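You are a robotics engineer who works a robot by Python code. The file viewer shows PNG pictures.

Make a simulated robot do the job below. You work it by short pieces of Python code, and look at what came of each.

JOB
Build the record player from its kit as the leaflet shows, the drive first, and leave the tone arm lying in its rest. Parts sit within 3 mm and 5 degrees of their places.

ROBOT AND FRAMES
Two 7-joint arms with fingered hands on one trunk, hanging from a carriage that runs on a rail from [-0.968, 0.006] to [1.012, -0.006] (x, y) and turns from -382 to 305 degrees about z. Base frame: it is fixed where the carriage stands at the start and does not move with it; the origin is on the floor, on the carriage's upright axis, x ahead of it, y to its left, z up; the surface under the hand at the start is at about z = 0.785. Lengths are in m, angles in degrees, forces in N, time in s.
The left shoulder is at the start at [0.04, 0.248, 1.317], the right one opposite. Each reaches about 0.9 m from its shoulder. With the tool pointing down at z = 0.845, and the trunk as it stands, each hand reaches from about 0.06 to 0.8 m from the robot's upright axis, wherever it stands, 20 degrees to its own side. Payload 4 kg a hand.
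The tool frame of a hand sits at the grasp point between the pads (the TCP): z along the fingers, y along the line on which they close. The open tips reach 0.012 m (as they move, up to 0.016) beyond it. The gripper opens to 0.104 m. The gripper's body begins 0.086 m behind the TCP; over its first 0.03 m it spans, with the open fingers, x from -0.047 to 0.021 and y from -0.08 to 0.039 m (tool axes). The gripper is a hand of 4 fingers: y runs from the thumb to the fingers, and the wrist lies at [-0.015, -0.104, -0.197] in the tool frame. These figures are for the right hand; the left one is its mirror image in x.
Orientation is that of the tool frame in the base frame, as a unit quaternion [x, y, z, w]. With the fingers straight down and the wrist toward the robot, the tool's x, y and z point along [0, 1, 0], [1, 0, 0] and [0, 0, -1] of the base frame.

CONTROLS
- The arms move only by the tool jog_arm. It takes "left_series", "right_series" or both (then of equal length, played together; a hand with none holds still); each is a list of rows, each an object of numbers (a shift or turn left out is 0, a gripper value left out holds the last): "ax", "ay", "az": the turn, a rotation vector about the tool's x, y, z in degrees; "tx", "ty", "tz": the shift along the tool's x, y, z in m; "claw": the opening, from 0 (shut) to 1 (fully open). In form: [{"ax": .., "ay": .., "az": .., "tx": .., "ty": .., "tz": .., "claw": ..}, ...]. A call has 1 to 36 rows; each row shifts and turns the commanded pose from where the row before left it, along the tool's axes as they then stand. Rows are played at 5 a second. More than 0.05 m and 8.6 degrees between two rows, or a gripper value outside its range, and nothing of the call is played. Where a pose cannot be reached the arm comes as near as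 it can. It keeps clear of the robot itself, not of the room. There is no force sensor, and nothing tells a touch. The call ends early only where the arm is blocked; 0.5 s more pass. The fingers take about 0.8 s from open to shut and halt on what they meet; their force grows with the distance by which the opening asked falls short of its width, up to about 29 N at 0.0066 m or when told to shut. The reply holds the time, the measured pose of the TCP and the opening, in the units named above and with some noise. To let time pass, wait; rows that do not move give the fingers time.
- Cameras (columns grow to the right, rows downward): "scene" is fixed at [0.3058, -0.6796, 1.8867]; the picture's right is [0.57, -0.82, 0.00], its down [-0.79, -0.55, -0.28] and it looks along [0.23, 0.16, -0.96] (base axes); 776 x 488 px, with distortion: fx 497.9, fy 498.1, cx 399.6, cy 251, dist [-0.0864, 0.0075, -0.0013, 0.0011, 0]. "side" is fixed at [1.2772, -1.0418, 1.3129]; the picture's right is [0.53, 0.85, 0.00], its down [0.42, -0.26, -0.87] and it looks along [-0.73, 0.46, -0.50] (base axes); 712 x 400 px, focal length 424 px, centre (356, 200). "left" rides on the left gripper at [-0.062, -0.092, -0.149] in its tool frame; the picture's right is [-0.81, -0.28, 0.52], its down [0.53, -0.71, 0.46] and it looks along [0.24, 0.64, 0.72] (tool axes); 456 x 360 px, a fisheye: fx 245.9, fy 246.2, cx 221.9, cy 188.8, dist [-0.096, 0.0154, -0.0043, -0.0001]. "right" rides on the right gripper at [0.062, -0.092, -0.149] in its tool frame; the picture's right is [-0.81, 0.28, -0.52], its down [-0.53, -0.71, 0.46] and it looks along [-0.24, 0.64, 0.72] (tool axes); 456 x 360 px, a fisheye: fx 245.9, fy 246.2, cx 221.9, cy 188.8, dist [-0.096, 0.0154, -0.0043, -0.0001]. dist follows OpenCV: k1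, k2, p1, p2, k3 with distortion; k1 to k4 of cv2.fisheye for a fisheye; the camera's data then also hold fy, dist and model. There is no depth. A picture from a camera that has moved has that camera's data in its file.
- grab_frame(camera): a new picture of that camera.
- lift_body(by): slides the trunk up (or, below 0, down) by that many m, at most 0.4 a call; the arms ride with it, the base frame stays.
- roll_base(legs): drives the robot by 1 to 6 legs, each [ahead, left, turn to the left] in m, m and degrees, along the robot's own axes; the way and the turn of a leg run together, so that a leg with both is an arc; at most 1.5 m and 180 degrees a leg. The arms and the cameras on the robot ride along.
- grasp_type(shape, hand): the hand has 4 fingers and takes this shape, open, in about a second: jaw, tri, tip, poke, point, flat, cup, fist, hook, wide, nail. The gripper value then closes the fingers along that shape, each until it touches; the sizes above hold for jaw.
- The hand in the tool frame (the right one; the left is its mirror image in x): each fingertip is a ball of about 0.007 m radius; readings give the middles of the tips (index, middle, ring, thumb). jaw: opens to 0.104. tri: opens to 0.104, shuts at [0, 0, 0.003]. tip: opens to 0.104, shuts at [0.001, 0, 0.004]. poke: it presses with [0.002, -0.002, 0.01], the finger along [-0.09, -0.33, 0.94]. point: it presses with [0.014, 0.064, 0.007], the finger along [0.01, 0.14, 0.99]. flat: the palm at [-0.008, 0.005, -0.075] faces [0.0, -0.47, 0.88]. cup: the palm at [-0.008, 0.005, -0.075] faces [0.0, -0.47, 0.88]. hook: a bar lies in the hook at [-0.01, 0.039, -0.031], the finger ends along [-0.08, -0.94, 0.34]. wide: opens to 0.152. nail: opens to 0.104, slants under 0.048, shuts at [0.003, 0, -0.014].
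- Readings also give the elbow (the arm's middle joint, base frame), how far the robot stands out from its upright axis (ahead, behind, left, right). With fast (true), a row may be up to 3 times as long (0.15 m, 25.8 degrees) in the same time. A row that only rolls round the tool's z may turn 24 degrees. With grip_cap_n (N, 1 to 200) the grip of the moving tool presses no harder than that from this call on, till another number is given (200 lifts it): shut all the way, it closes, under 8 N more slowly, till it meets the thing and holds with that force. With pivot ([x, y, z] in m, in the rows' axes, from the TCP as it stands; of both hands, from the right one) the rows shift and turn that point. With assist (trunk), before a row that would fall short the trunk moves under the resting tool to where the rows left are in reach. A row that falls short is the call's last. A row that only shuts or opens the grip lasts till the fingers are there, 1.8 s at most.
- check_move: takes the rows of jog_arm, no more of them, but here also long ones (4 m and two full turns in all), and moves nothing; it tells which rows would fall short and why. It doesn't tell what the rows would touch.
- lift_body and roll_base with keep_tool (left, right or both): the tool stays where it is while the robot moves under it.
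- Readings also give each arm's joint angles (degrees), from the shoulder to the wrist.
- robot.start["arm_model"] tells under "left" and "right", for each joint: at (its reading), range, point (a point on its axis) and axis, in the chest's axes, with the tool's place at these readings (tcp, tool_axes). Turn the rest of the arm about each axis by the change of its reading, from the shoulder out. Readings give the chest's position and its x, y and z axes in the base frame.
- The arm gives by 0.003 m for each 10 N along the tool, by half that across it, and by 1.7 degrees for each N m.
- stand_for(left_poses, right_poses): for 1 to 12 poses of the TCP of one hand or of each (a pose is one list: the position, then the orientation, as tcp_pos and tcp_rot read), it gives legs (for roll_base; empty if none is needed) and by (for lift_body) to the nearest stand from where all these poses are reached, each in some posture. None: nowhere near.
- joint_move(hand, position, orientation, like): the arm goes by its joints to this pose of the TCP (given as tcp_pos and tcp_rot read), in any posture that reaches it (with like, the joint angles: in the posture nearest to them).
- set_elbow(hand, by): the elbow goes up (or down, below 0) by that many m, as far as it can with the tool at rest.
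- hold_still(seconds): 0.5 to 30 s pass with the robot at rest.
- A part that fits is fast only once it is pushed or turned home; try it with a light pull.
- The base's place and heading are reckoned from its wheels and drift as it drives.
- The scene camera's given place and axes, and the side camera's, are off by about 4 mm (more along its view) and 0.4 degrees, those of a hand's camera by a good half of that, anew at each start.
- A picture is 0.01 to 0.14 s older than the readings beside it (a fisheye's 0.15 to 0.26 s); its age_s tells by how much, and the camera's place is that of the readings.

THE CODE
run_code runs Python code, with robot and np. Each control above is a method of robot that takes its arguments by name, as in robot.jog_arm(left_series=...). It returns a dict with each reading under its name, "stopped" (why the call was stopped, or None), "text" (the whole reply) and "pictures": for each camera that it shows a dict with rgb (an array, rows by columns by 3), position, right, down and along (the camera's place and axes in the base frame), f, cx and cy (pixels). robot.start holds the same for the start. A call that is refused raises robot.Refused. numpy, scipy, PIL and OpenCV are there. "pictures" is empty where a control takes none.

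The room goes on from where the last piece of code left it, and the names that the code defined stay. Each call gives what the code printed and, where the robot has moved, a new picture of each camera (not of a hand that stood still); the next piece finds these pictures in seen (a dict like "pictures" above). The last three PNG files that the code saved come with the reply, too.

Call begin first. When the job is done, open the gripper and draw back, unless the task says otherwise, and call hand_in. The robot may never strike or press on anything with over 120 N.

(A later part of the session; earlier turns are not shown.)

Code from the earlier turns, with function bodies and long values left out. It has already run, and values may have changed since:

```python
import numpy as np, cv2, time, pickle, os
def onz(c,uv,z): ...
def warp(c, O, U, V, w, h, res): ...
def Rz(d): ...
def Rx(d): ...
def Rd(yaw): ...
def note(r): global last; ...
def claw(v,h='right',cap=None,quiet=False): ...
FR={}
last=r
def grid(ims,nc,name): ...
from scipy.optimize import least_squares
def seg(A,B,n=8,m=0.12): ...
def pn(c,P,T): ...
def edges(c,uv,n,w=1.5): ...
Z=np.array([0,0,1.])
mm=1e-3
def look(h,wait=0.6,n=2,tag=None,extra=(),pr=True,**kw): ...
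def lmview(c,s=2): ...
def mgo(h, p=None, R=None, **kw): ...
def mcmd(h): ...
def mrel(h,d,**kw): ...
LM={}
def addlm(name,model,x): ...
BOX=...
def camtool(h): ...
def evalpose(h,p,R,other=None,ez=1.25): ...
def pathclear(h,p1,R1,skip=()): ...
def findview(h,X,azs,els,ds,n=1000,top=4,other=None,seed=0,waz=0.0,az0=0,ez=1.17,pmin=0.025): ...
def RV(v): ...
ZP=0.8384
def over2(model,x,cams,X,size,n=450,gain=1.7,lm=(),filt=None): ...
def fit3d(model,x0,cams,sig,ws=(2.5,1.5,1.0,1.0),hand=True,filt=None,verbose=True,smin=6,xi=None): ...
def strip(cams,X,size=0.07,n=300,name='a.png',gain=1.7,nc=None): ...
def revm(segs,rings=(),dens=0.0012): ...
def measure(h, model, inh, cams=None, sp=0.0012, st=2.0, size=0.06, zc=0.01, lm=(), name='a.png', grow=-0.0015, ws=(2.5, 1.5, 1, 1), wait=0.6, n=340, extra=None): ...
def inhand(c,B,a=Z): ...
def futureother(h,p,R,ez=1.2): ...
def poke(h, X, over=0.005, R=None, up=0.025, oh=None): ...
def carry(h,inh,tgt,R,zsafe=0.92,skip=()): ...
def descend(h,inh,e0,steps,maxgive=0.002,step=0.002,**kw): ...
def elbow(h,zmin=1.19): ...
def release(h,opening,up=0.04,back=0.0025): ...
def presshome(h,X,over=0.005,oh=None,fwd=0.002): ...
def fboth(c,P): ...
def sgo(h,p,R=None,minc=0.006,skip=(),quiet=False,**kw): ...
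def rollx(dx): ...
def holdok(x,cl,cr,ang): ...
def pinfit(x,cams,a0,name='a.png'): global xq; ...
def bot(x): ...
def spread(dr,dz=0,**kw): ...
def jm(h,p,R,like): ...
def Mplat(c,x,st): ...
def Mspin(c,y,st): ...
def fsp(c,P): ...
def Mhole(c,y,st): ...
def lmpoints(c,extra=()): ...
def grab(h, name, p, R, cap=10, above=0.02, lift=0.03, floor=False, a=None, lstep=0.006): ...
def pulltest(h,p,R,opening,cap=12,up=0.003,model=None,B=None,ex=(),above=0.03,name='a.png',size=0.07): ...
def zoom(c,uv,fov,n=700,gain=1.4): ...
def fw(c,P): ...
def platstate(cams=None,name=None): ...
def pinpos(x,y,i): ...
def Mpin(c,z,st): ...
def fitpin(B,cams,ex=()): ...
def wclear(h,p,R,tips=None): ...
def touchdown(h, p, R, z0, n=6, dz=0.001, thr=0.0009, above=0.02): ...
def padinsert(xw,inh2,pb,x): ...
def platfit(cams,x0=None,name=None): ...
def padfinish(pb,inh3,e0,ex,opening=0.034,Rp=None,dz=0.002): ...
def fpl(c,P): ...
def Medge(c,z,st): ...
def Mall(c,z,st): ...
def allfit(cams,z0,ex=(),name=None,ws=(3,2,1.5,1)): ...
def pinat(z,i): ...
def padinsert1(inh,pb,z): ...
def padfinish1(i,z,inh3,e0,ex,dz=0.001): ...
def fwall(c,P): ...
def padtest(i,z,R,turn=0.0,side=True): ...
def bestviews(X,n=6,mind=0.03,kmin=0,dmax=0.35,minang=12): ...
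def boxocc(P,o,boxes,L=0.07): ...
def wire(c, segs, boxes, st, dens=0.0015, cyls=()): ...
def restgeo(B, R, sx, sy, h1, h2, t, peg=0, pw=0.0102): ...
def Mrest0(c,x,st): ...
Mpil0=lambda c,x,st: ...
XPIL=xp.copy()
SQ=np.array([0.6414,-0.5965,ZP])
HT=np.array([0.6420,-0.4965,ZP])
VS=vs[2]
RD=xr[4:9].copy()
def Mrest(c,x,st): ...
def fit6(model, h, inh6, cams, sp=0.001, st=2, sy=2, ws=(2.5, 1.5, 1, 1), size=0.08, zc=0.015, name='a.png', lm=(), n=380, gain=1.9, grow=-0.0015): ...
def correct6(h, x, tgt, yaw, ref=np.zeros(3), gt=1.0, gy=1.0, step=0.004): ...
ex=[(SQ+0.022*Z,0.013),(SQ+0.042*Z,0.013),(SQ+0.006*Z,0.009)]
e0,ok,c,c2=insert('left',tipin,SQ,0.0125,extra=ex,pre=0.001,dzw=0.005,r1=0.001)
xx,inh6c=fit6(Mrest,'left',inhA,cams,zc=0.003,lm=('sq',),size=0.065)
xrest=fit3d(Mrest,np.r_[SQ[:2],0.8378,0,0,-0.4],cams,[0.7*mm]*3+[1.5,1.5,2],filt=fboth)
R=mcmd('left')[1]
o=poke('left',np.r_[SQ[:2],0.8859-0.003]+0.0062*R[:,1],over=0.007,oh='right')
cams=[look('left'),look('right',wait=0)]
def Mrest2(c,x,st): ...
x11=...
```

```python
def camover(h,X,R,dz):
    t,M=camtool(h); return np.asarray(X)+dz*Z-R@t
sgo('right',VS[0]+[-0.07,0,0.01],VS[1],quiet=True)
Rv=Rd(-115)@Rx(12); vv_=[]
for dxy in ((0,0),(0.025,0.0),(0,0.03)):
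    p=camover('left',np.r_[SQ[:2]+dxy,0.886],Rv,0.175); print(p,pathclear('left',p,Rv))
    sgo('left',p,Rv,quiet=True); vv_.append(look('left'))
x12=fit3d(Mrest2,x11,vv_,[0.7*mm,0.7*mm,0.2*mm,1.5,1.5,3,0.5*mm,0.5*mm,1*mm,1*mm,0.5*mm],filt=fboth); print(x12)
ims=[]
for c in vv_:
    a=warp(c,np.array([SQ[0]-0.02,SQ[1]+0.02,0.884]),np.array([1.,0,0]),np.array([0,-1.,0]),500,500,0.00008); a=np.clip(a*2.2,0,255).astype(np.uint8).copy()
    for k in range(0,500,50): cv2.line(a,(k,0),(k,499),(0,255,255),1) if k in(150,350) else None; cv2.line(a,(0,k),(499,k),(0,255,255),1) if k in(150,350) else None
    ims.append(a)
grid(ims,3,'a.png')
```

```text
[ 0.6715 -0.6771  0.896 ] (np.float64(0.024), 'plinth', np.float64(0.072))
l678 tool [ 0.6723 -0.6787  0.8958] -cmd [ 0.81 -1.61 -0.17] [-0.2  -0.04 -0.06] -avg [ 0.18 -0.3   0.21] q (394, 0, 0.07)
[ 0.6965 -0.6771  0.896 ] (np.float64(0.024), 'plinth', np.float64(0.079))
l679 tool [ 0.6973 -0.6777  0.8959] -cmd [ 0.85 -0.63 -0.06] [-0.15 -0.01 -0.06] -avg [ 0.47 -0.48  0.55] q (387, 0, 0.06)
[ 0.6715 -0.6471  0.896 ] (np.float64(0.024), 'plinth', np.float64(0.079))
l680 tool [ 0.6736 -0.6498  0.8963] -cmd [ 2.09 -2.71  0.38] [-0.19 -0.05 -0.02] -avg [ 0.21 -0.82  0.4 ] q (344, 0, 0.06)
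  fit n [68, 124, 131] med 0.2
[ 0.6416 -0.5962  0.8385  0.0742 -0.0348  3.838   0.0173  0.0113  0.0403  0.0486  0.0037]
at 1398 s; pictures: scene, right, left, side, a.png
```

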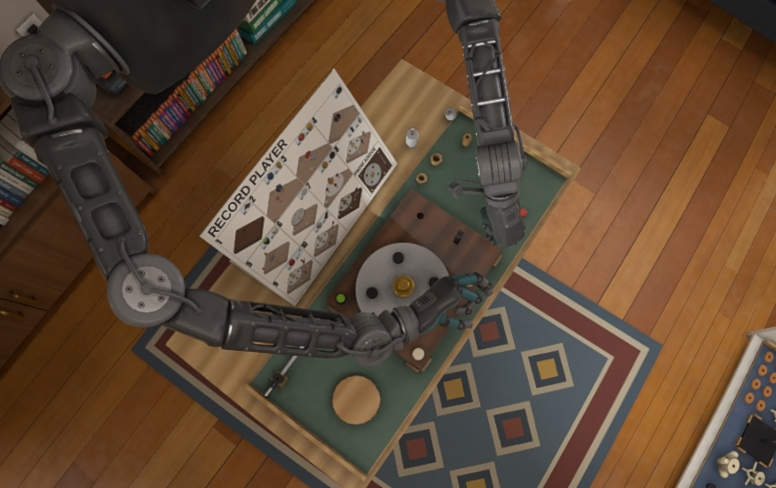

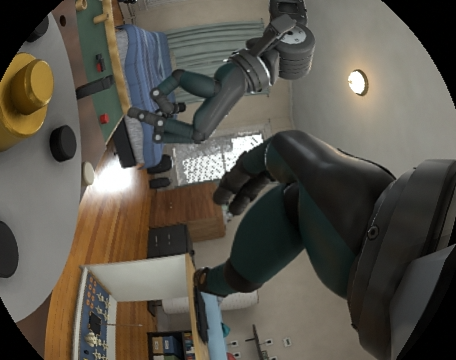

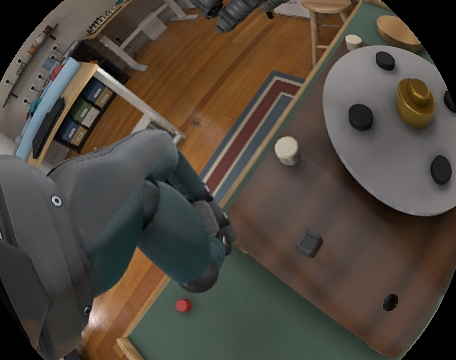

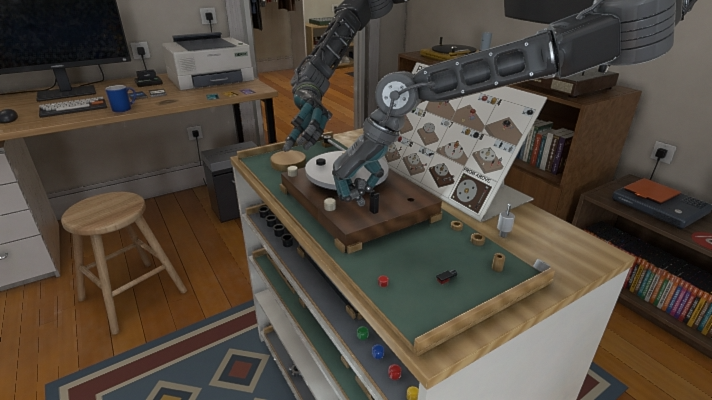

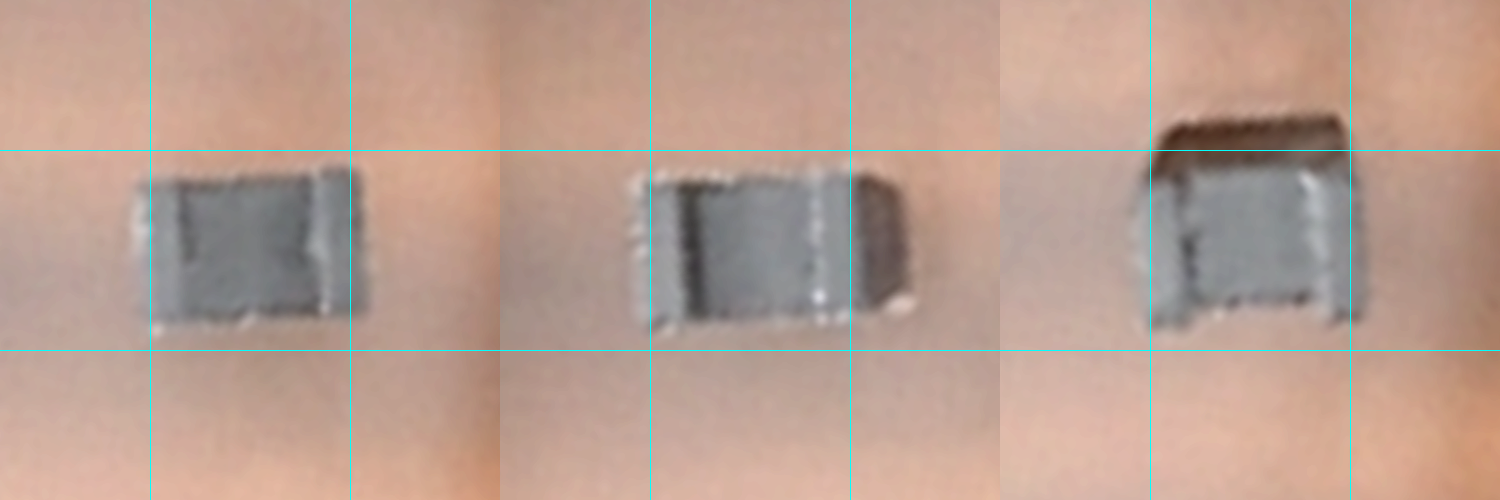

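```python
sgo('left',[0.66,-0.62,0.94],Rd(-100),quiet=True)
note(robot.grasp_type(shape='tri',hand='left')); claw(0.03/0.104,'left',cap=8,quiet=True)
R=Rd(-91.0); p=np.r_[SQ[:2],ZP+0.026]-0.0002*R[:,0]+0.0003*R[:,1]
sgo('left',np.r_[p[:2],0.93],R,quiet=True); sgo('right',*VS,quiet=True)
ex=[(SQ+0.01*Z,0.013),(SQ+0.03*Z,0.013),(SQ+0.045*Z,0.013)]
c0,c1,_=grab('left','',p,R,cap=8,above=0.03,lift=0); o1=look('right',wait=0,pr=False,extra=ex); e0=c1['tool'][0]-c1['cmd'][0]
RD[:]=[0.0173,0.0113,0.0402,0.048,0.0034]
def restfit(cams,x0):
    x=fit3d(Mrest,np.r_[SQ[:2],ZP,0,0,1.5],cams,[0.7*mm,0.7*mm,2*mm,1.5,1.5,4],filt=fboth,xi=x0,verbose=False,hand=False); print('rest',x[:3],x[3:].round(1)); return x
xa=restfit([c1,o1],x12[:6])
mrel('left',[0,0,0.003],step=0.001,quiet=True,check=False); c2=look('left',pr=False,extra=ex); o2=look('right',wait=0,pr=False,extra=ex)
print('pull give',((c2['tool'][0]-c2['cmd'][0]-e0)*1e3).round(1)); xb=restfit([c2,o2],xa)
strip([o1,o2,c1,c2],SQ+0.025*Z,0.075,380,'a.png',1.7)
```

```text
l683 servo err [ 0.04 -0.45  0.6 ] (213, 0, 0.08)
l684 tool [ 0.6421 -0.5966  0.8636] -cmd [ 0.84 -0.34  0.97] [-0.12  0.11  0.08] -avg [ 0.27 -0.71  0.38] q (224, 0, 0.07)
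shut 0.0105 [[-0.0095, 0.0121, 0.0045], [0.008, 0.01, 0.003], [0.0245, -0.005, -0.0652], [0.0004, -0.0124, 0.0028]]
w 0.0105 [[-0.0095, 0.0121, 0.0045], [0.008, 0.01, 0.003], [0.0245, -0.005, -0.0652], [0.0004, -0.0124, 0.0028]]
rest [ 0.6417 -0.5969  0.8377] [-1.1  0.2  4. ]
pull give [-0.1  0.1 -1.9]
rest [ 0.6416 -0.5968  0.838 ] [-1.2  0.2  4.6]
at 1414 s; pictures: scene, right, left, side, a.png
```

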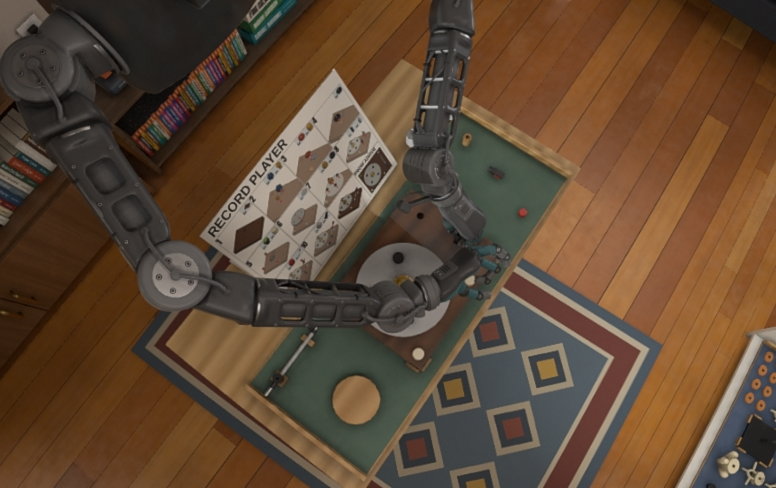

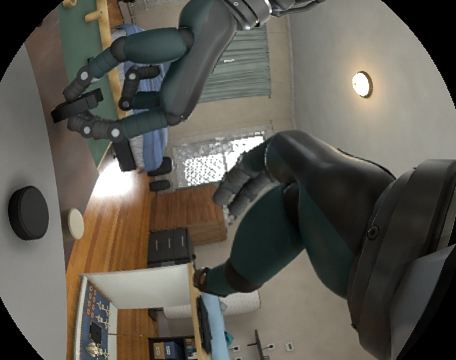

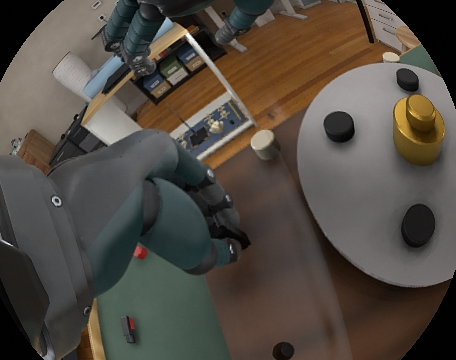

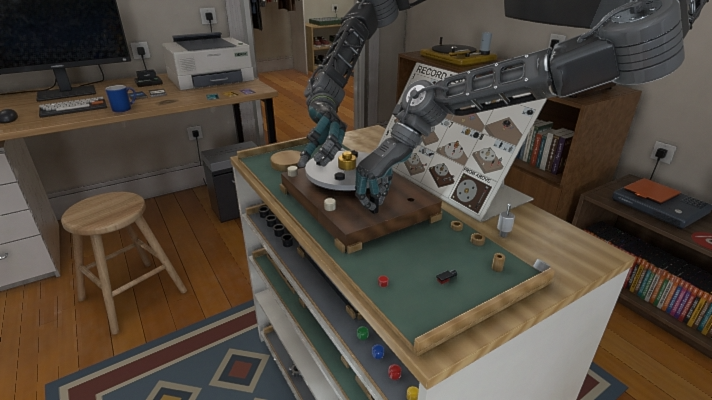

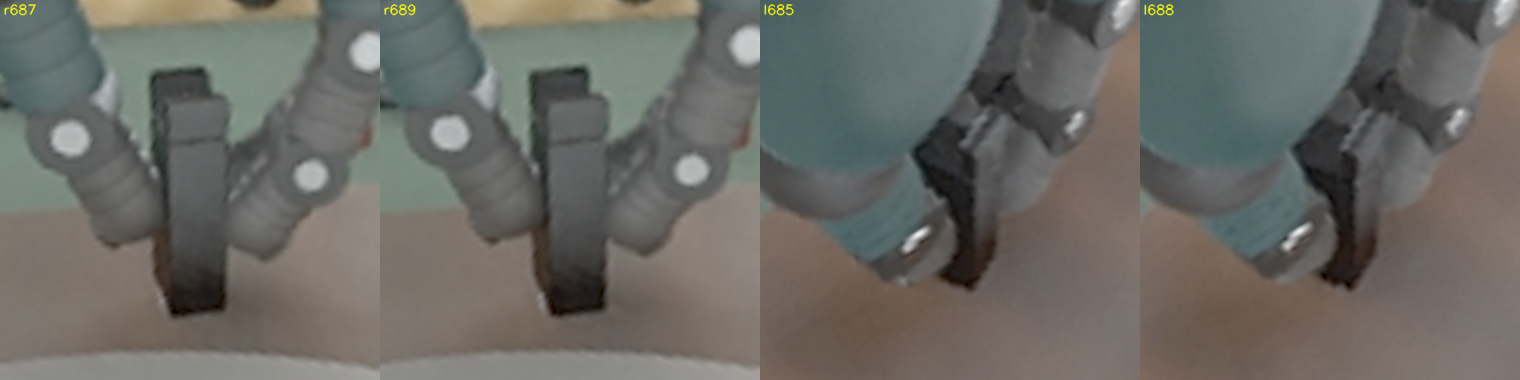

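```python
mrel('left',[0,0,-0.003],step=0.0015,quiet=True,check=False)
def turnabout(h,C,rv,**kw):
    p,R=mcmd(h); Q=RV(rv); C=np.asarray(C); return mgo(h,C+Q@(p-C),Q@R,quiet=True,**kw)
xa=xb; out=[]
for d_ in (-5,-5):
    turnabout('left',SQ,(0,0,d_),astep=1.5); c2=look('left',pr=False,extra=ex); o2=look('right',wait=0,pr=False,extra=ex); xa=restfit([c2,o2],xa); print(last['left_fingertips']); out+=[o2,c2]
strip(out,SQ+0.025*Z,0.075,380,'a.png',1.7)
```

```text
rest [ 0.6416 -0.5969  0.8377] [-1.3  0.4  4.1]
[[-0.0095, 0.0121, 0.0045], [0.0083, 0.0092, 0.0041], [0.0245, -0.005, -0.0652], [-0.0018, -0.0114, 0.0016]]
rest [ 0.6414 -0.5964  0.839 ] [-1.2  0.3  4.9]
[[-0.0089, 0.0125, 0.0042], [0.0083, 0.0092, 0.0041], [0.0245, -0.005, -0.0652], [-0.002, -0.011, 0.0017]]
at 1418 s; pictures: scene, left, side, a.png
```

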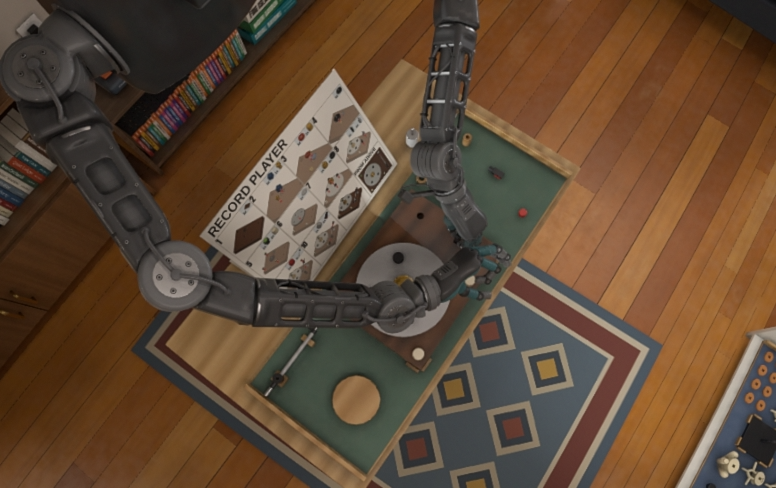

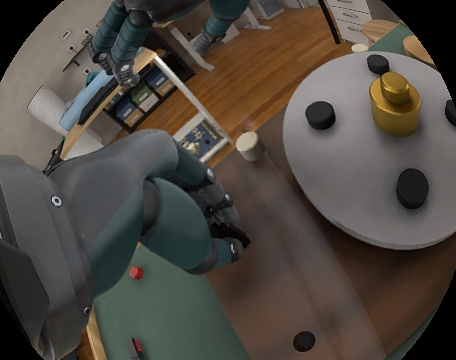

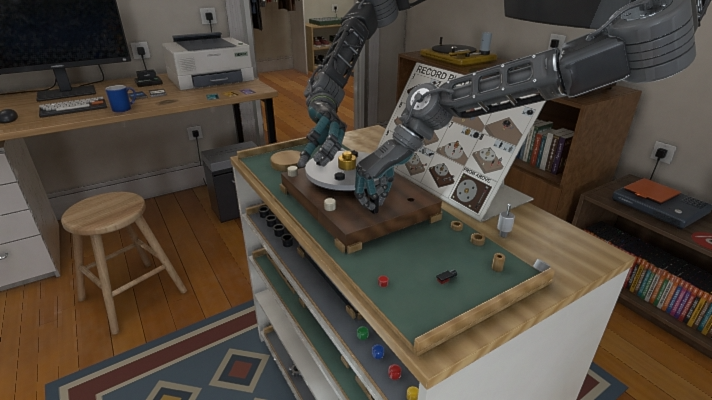

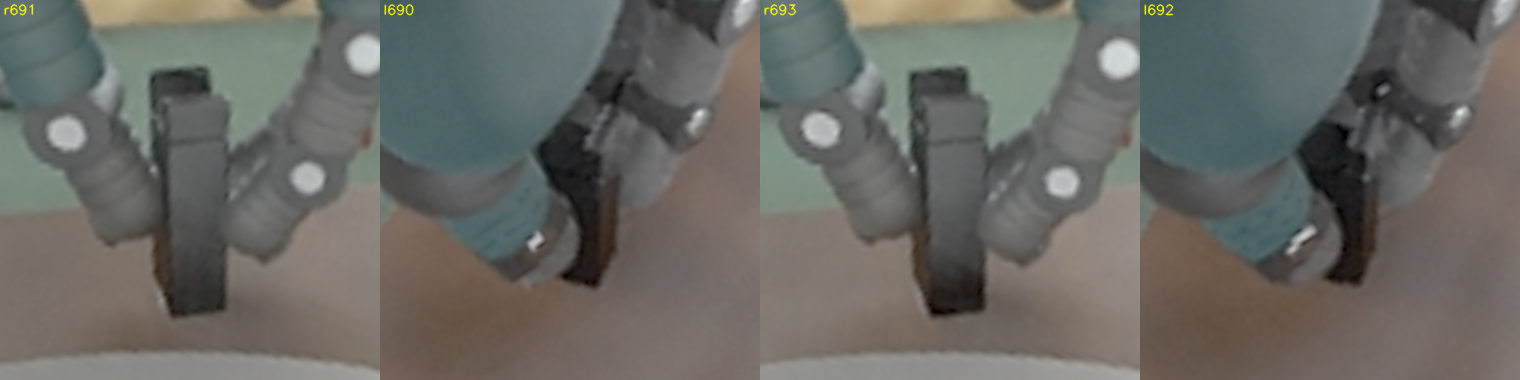

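```python
turnabout('left',SQ,(0,0,10),astep=2.5); claw(0.03/0.104,'left',cap=8,quiet=True); mrel('left',[0,0,0.065],step=0.008,quiet=True)
sgo('right',VS[0]+[-0.10,0,0.02],VS[1],quiet=True)
BOX['rest']=(0.63,0.653,-0.605,-0.588,0.888); BOX['plinth']=(0.36,0.69,-0.695,-0.437,0.842); BOX['knobs']=(0.37,0.595,-0.683,-0.653,0.858)
vv2=[]
mgo('left',[0.68,-0.68,0.93],Rd(-105),quiet=True)
for yaw,til,dxy in ((-100,28,(0,0)),(-108,28,(0,0.008)),(-116,28,(0,-0.008)),(-124,28,(0.004,0)),(-112,30,(-0.004,0))):
    Rv=Rd(yaw)@Rx(til); p=camover('left',np.r_[SQ[:2]+dxy,0.886],Rv,0.115); ev=evalpose('left',p,Rv,ez=1.2); print(p,ev['env'],ev['pair'],ev['q'],ev['e'],ev['aenv'])
```

```text
[ 0.6996 -0.6195  0.8257] (np.float64(-0.014), 'plinth') 0.105 [  68.   10. -100.   41.   81.  -57.   27.] 0.0 0.121
[ 0.6959 -0.6194  0.8257] (np.float64(-0.014), 'plinth') 0.109 [  68.    9. -101.   40.   83.  -56.   18.] 0.0 0.12
[ 0.691  -0.6426  0.8257] (np.float64(-0.014), 'plinth') 0.101 [  67.   -7. -101.   10.   95.  -57.   -8.] 0.0012 0.123
[ 0.6892 -0.6412  0.8257] (np.float64(-0.014), 'plinth') 0.108 [  67.   -7. -101.   10.   96.  -57.  -16.] 0.002 0.122
[ 0.6919 -0.6254  0.8254] (np.float64(-0.014), 'plinth') 0.101 [  69.    2. -105.   28.   92.  -57.    7.] 0.0 0.119
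at 1426 s; pictures: scene, right, left, side
```

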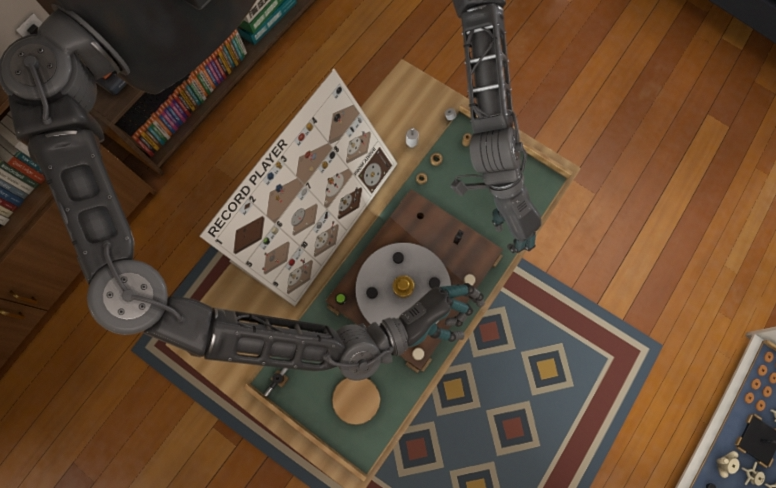

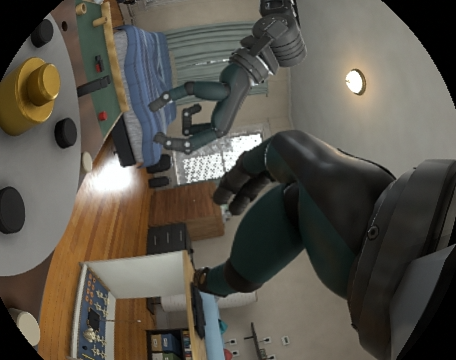

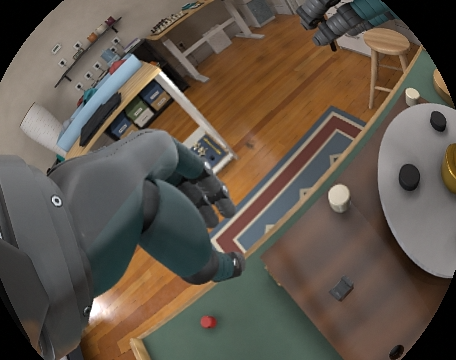

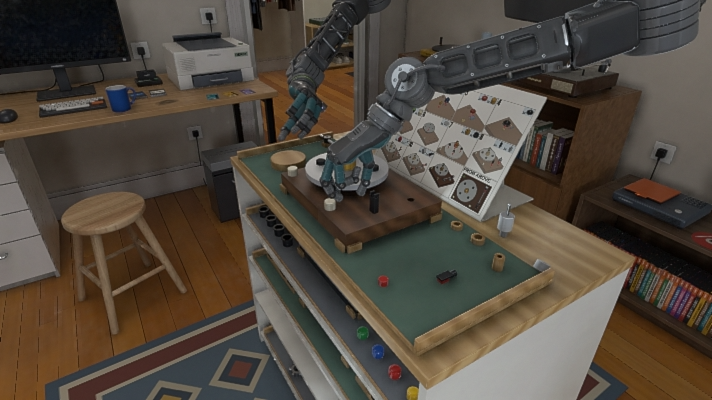

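```python
for yaw,dxy in ((-100,(0,0)),(-106,(0,0.010)),(-112,(0,0.0)),(-118,(0.004,0.005)),(-109,(-0.003,0.016))):
    Rv=Rd(yaw); p=camover('left',np.r_[SQ[:2]+dxy,0.886],Rv,0.131); pc=pathclear('left',p,Rv); print(p,pc)
    sgo('left',p,Rv,quiet=True); vv2.append(look('left',n=3,pr=False))
def edgeang(c,A,B,n=40):
    P,T=seg(A,B,n,0.08); uv,nn=pn(c,P,T); d,s,k=edges(c,uv,nn,1.5); Q=onz(c,uv+d[:,None]*nn,A[2])[k]
    if len(Q)<10: return np.nan
    u=(B-A)/np.linalg.norm(B-A); v=np.cross(Z,u); t=(Q-A)@u; w=(Q-A)@v; sol=least_squares(lambda a:(a[0]+a[1]*(t-t.mean())-w)*1e3,[0,0.],loss='soft_l1',f_scale=0.1).x
    return np.degrees(np.arctan2(u[1],u[0])+np.arctan(sol[1]))
ims=[]
for c in vv2:
    xi=fit3d(Mrest2,x12,[c],[0.7*mm,0.7*mm,0.2*mm,0.5,0.5,5,0.5*mm,0.5*mm,0.5*mm,0.5*mm,0.5*mm],filt=fboth,verbose=False)
    Q=Rz(3.5); C=np.r_[xi[:2],0.8785]; W=lambda a,b:C+Q@np.array([a,b,0])
    print(c['tag'],'model yaw',round(xi[5],2),'long edges',[round(edgeang(c,W(-0.005,s*0.0057),W(0.005,s*0.0057)),1) for s in(1,-1)])
    a=warp(c,np.array([SQ[0]-0.015,SQ[1]+0.015,0.886]),np.array([1.,0,0]),np.array([0,-1.,0]),300,300,0.0001); a=np.clip(a*2.2,0,255).astype(np.uint8).copy(); ims.append(a)
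xall=fit3d(Mrest2,x12,vv2+vv_+[FR['l671'],FR['l676']],[0.7*mm,0.7*mm,0.2*mm,1,1,5,0.5*mm,0.5*mm,0.5*mm,0.5*mm,0.5*mm],filt=fboth); print(xall)
grid(ims+over2(Mrest2,xall,vv2,np.r_[SQ[:2],0.883],0.035,n=300,gain=2.2)[1::2],5,'a.png')
```

```text
[ 0.6856 -0.6991  0.8681] (np.float64(0.015), 'plinth', np.float64(0.104))
[ 0.6746 -0.6931  0.8681] (np.float64(0.015), 'plinth', np.float64(0.104))
[ 0.6633 -0.706   0.8681] (np.float64(0.015), 'plinth', np.float64(0.104))
[ 0.6557 -0.7027  0.8681] (np.float64(0.015), 'plinth', np.float64(0.103))
[ 0.666  -0.6887  0.8681] (np.float64(0.015), 'plinth', np.float64(0.103))
l694 model yaw 4.93 long edges [np.float64(4.6), np.float64(2.3)]
l695 model yaw 4.79 long edges [np.float64(3.5), np.float64(4.2)]
l696 model yaw 3.5 long edges [np.float64(4.9), np.float64(4.1)]
l697 model yaw 4.18 long edges [np.float64(3.9), np.float64(2.9)]
l698 model yaw 5.2 long edges [np.float64(3.4), np.float64(2.8)]
  fit n [60, 121, 83, 79, 123, 76, 120, 125, 133, 131] med 0.25
[ 0.6416 -0.5966  0.8384 -0.3816 -0.3632  3.3649  0.0176  0.0115  0.0401  0.0484  0.0037]
at 1432 s; pictures: scene, left, side, a.png
```

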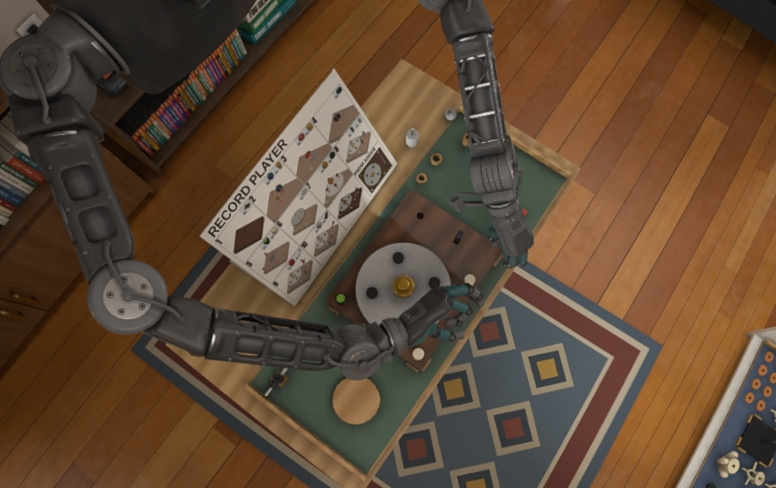

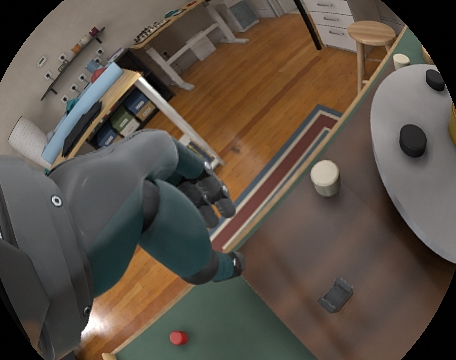

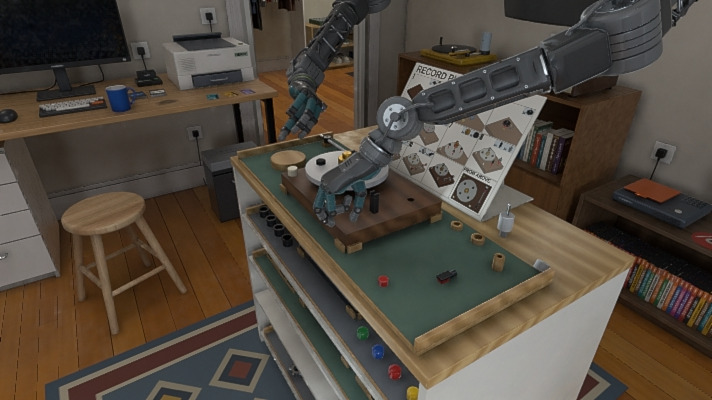

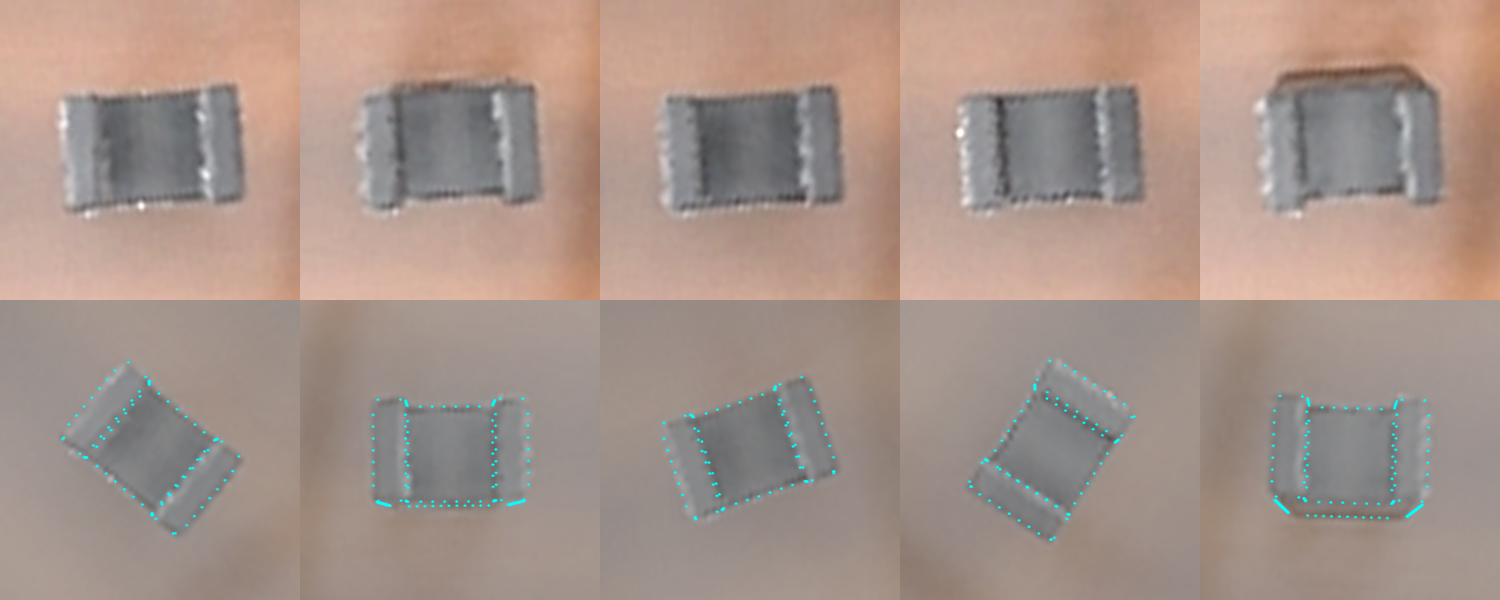

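```python
XREST=xall[:6].copy(); RD[:]=xall[6:]; LM.pop('sq',None); addlm('rest_in',Mrest,XREST)
BOX['parts']=(0.775,0.94,-0.50,-0.34,0.868)
mgo('left',np.r_[mcmd('left')[0][:2],0.935],quiet=True)
for yaw in(-130,-140,-150): print(yaw,evalpose('left',np.r_[XPIL[:2],0.826],Rd(yaw),ez=1.2))
R=Rd(-140)
sgo('left',[0.78,-0.52,0.935],Rd(-125),quiet=True); elbow('left',1.24)
sgo('left',np.r_[XPIL[:2],0.925],R,claw=0.046/0.104); ca=look('left')
grid([lmview(ca)],1,'a.png')
```

```text
-130 {'env': (np.float64(-0.014), 'parts'), 'pair': np.float64(0.38), 'q': array([ 31.,  68., -81., 120.,  20., -31.,  40.]), 'e': np.float64(0.0), 'aenv': np.float64(0.095), 'apair': np.float64(0.377), 'elb': array([ 1.14, -0.13,  1.2 ])}
-140 {'env': (np.float64(-0.014), 'parts'), 'pair': np.float64(0.378), 'q': array([ 32.,  68., -80., 118.,  36., -26.,  18.]), 'e': np.float64(0.0), 'aenv': np.float64(0.106), 'apair': np.float64(0.377), 'elb': array([ 1.14, -0.13,  1.2 ])}
-150 {'env': (np.float64(-0.016), 'parts'), 'pair': np.float64(0.376), 'q': array([ 32.,  67., -78., 115.,  56., -26.,  -9.]), 'e': np.float64(0.0), 'aenv': np.float64(0.104), 'apair': np.float64(0.377), 'elb': array([ 1.14, -0.13,  1.2 ])}
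L t 1437.6 pos [ 0.8001 -0.3638  0.9256] err [-0.7  0.8  0.6] rot [-0.1 -0.2  0. ] w 0.0455 q [74, 77, -113, 132, 44, -30, 25] chz 1.3242 elbz 1.2838 clr 0.171 
l699 tool [ 0.7999 -0.364   0.9262] -cmd [-0.9   0.08  1.21] [-0.11 -0.03  0.05] -avg [-0.18  0.28  0.14] q (72, 5, 0.09)
at 1438 s; pictures: scene, left, side, a.png
```

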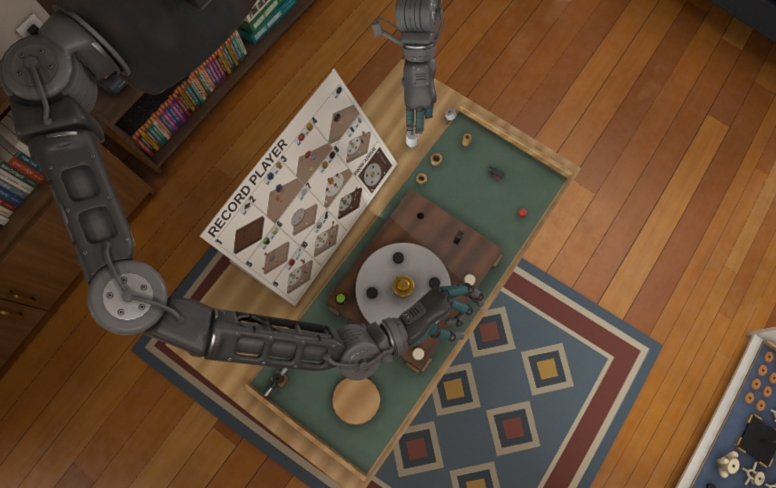

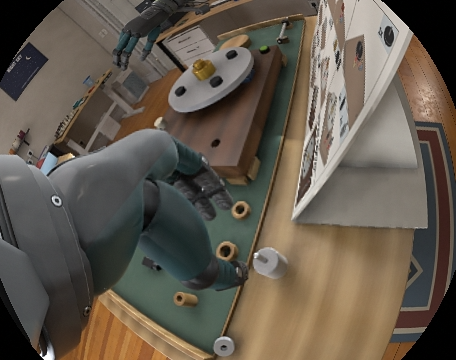

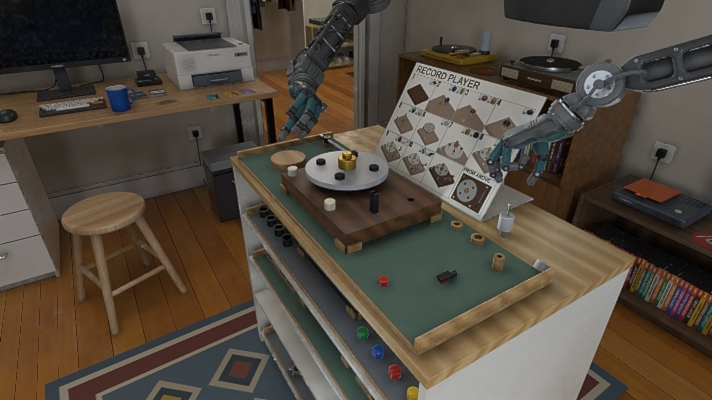

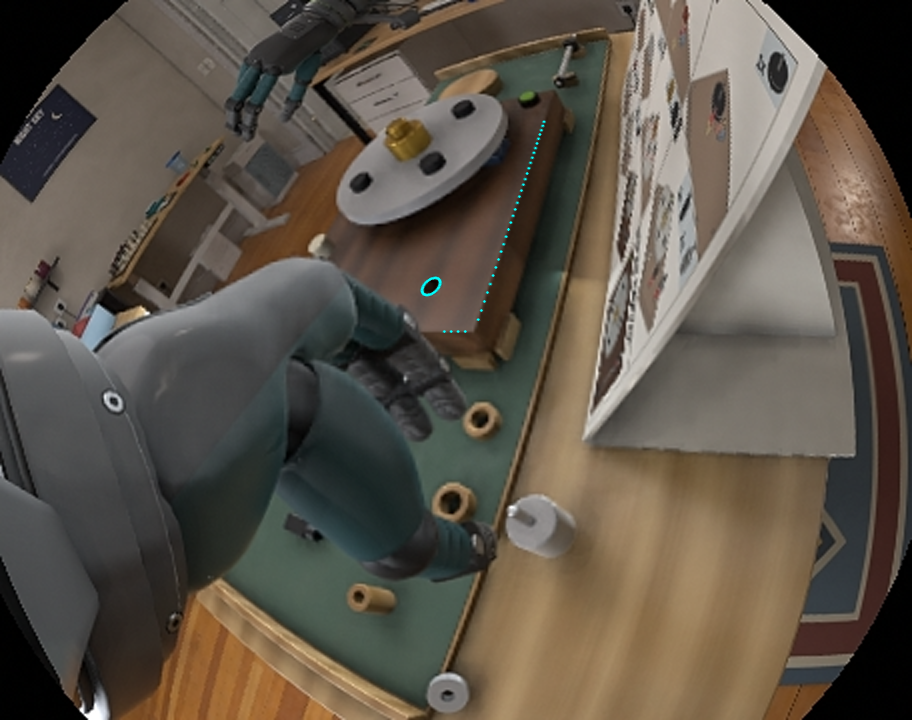

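```python
Mpil=revm([(-0.0198,0,0.0077),(0,0.0324,0.015),(0.0324,0.058,0.0029)],dens=0.0014)
BPIL=np.r_[XPIL[:2],0.785+0.0198]
xq_=fit3d(Mpil,np.r_[BPIL,0,0],[ca],[1*mm,1*mm,0.1*mm,0.1,0.1],filt=fboth); print(xq_,BPIL)
addlm('pillar',Mpil,np.r_[BPIL,0,0])
mgo('left',np.r_[XPIL[:2],0.885],step=0.012,quiet=True); cb=look('left')
p=np.r_[XPIL[:2],0.8255]+0.0015*R[:,1]
c0,c1,c2=grab('left','pillar',p,R,cap=12,above=0.03,lift=0.025,lstep=0.004)
inh=inhand(c0,BPIL); print(np.round(inh[0]*1e3,1))
xw,inh,cams=measure('left',Mpil,inh,cams=[c2],size=0.1,zc=0.02,n=450)
strip([c0,c1,c2],lambda c:c['tool'][0],0.1,400,'b.png',1.3)
```

```text
fit n [180] med 0.27
[ 0.8007 -0.365   0.8048  0.0186 -0.0064] [ 0.8008 -0.3641  0.8048]
l700 tool [ 0.8001 -0.364   0.8861] -cmd [-0.73  0.08  1.05] [-0.08  0.06  0.08] -avg [ 1.1  -0.    0.35] q (171, 0, 0.12)
l703 servo err [0.36 0.01 0.24] (313, 0, 0.1)
l704 tool [ 0.7992 -0.3642  0.8266] -cmd [1.16 0.11 2.59] [-0.09  0.    0.1 ] -avg [ 0.56 -0.22  0.81] q (311, 0, 0.09)
shut 0.0236 [[-0.008, 0.0158, 0.004], [0.0094, 0.0171, 0.0023], [0.0255, -0.0064, -0.0636], [-0.0006, -0.0226, 0.0021]]
L t 1449.7 pos [ 0.7989 -0.3646  0.8502] err [0.8 0.2 1.2] rot [-0.  -0.1  0.1] w 0.0216 q [61, 69, -110, 121, 28, -24, 34] chz 1.3305 elbz 1.2514 clr 0.146 
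w 0.0216 [[-0.0085, 0.0153, 0.004], [0.0094, 0.0176, 0.0033], [0.025, -0.0038, -0.0659], [0.0015, -0.0215, 0.0034]]
[ 1.  -1.3 21.8]
  fit n [79] med 0.23
l706 part [ 0.8011 -0.3653  0.8291] tilt [ 0.2 -0.2] in hand [ 1.5 -1.2 21.4] tool-cmd [ 1.1 -0.6  1.5] [(188, 0, 0.1)]
at 1450 s; pictures: scene, left, side, a.png, b.png
```

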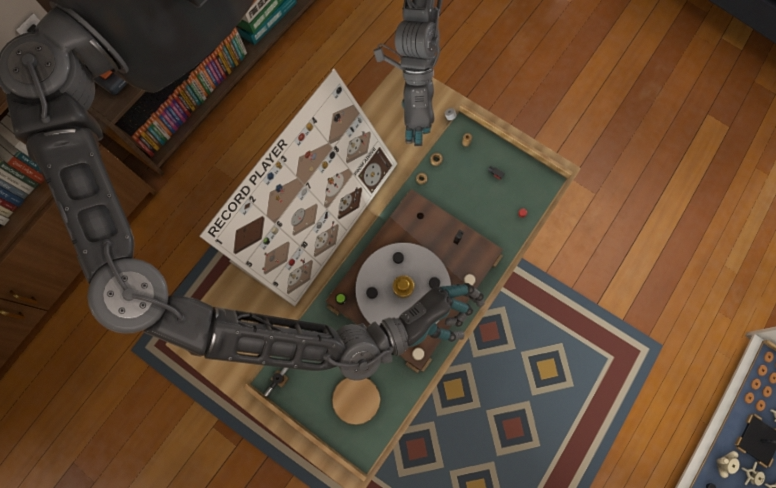

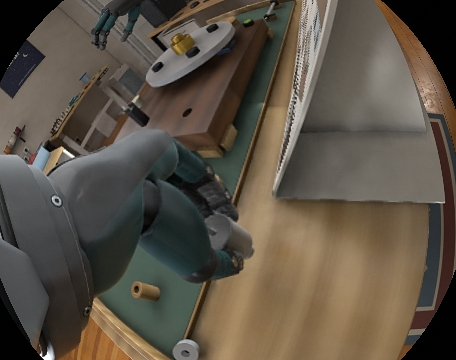

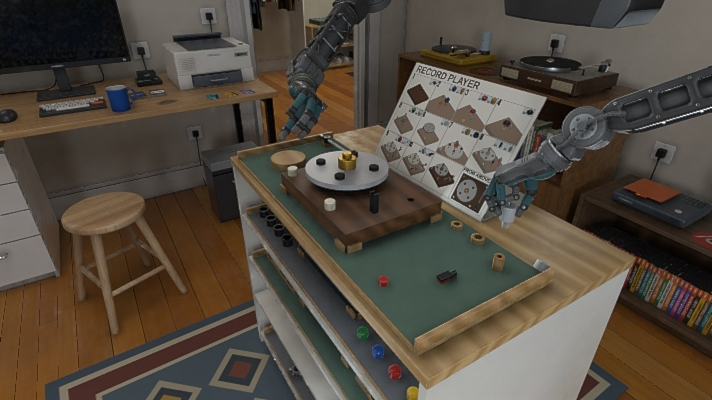

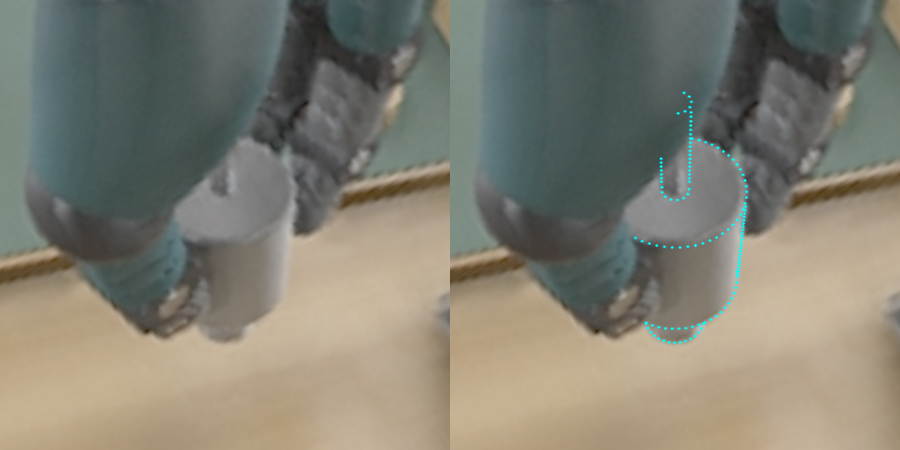

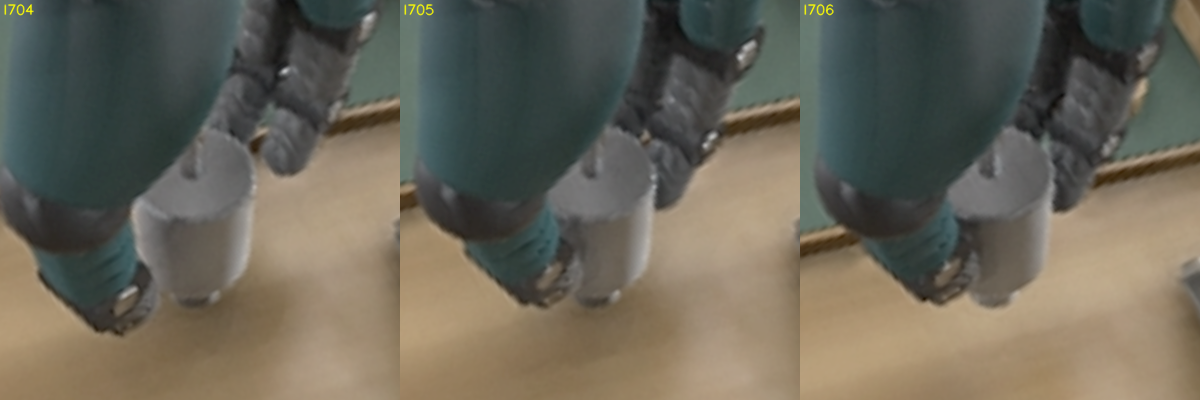

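```python
BOX['parts']=(0.86,0.94,-0.50,-0.37,0.83)
mgo('left',np.r_[mcmd('left')[0][:2],0.93],step=0.015,quiet=True)
R=Rd(-122); sgo('left',[0.72,-0.48,0.93],R,quiet=True)
fo=futureother('left',HT+0.04*Z,R)
vs=findview('right',HT+0.018*Z,(-25,50),(15,40),(0.15,0.26),n=3000,top=6,other=fo,ez=1.2)
```

```text
future [  64.   37. -100.  103.   30.  -47.   59.] 0.0
0 az -21 el 21 d 0.216 [61. 76.] -44 [ 0.5291 -0.5888  0.9761] env 0.032 pair 0.054 [  63.   44. -108.   97.   99.   41.  -81.] [ 0.15 -0.26  1.2 ]
1 az 7 el 23 d 0.229 [79. 99.] -36 [ 0.5877 -0.6275  0.9523] env 0.016 pair 0.042 [  66.   31. -102.   67.   19.   36.    5.] [ 0.21 -0.31  1.2 ]
2 az 10 el 35 d 0.194 [62. 87.] -29 [ 0.6301 -0.6411  0.9463] env 0.03 pair 0.033 [ 67.  26. -99.  69.   4.  21.  20.] [ 0.24 -0.32  1.2 ]
3 az -7 el 34 d 0.206 [65. 88.] -22 [ 0.5678 -0.6336  0.9341] env 0.016 pair 0.053 [ 62.  35. -95.  84. -64.  -4.  95.] [ 0.19 -0.29  1.19]
4 az -5 el 24 d 0.243 [ 60. 230.] -17 [ 0.5781 -0.5804  0.9659] env 0.018 pair 0.037 [  66.   32. -108.   67.   33.   52.   23.] [ 0.2 -0.3  1.2]
5 az -16 el 30 d 0.231 [ 67. 107.] -39 [ 0.5559 -0.5963  0.9724] env 0.039 pair 0.04 [ 62.  44. -97.  96.  91.  15. -71.] [ 0.15 -0.26  1.2 ]
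at 1453 s; pictures: scene, left, side
```

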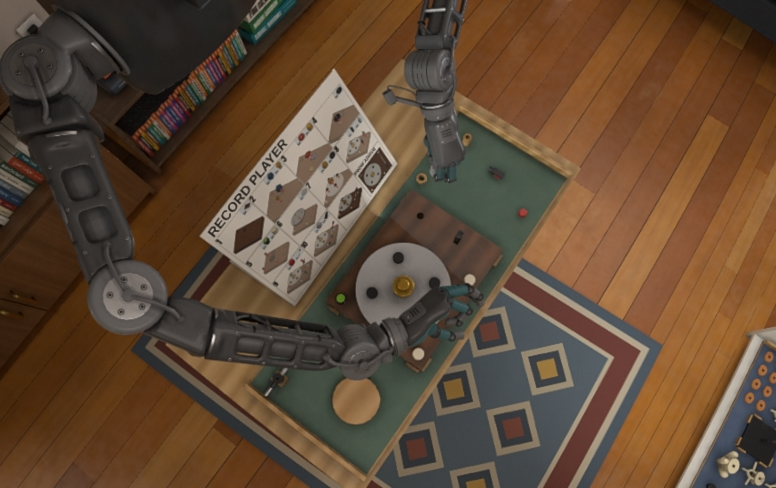

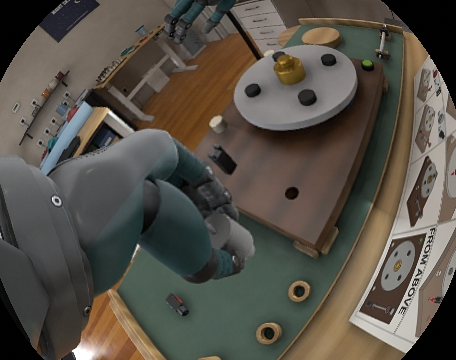

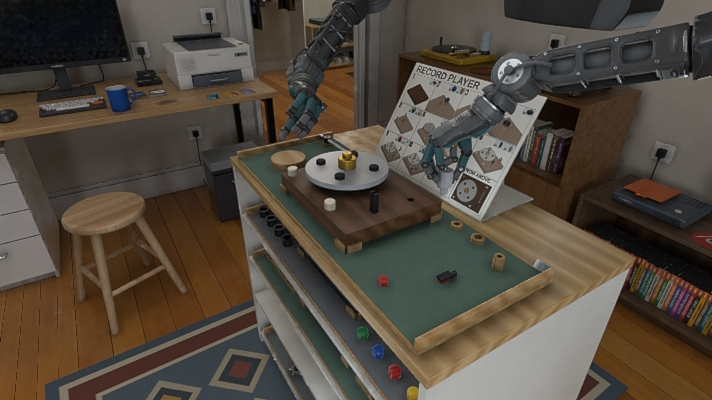

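```python
VH=(vs[1][0]+[-0.005,0,0.008],vs[1][1])
sgo('right',VH[0]+[-0.03,-0.01,0.03],VH[1],quiet=True); sgo('right',*VH)
carry('left',inh,HT+0.028*Z,R,zsafe=0.93)
ex=[(HT+0.045*Z,0.022),(HT+0.018*Z,0.012)]
xw,inh2,cams=measure('left',Mpil,inh,size=0.09,zc=0.004,extra=ex,lm=('hole_tr',),n=380)
```

```text
R t 1455.5 pos [ 0.584  -0.6277  0.9601] err [ 1.3  0.3 -0.2] rot [ 0.1  0.2 -0.2] w 0.0566 q [70, 31, -107, 69, 24, 36, 3] chz 1.3245 elbz 1.2163 clr 0.205 
L t 1458.3 pos [ 0.6408 -0.498   0.8881] err [ 0.8 -0.8  0.3] rot [ 0.1  0.3 -0.2] w 0.0211 q [65, 37, -99, 104, 32, -48, 58] chz 1.3242 elbz 1.2023 clr 0.190 
  fit n [98, 145] med 0.22
l707 part [ 0.6427 -0.4967  0.8685] tilt [1.5 0.2] in hand [ 1.1 -2.2 20.3] tool-cmd [ 0.6 -1.2  1. ] [(137, 21, 0.08), (302, 0, 0.07)]
at 1459 s; pictures: scene, right, left, side, a.png
```

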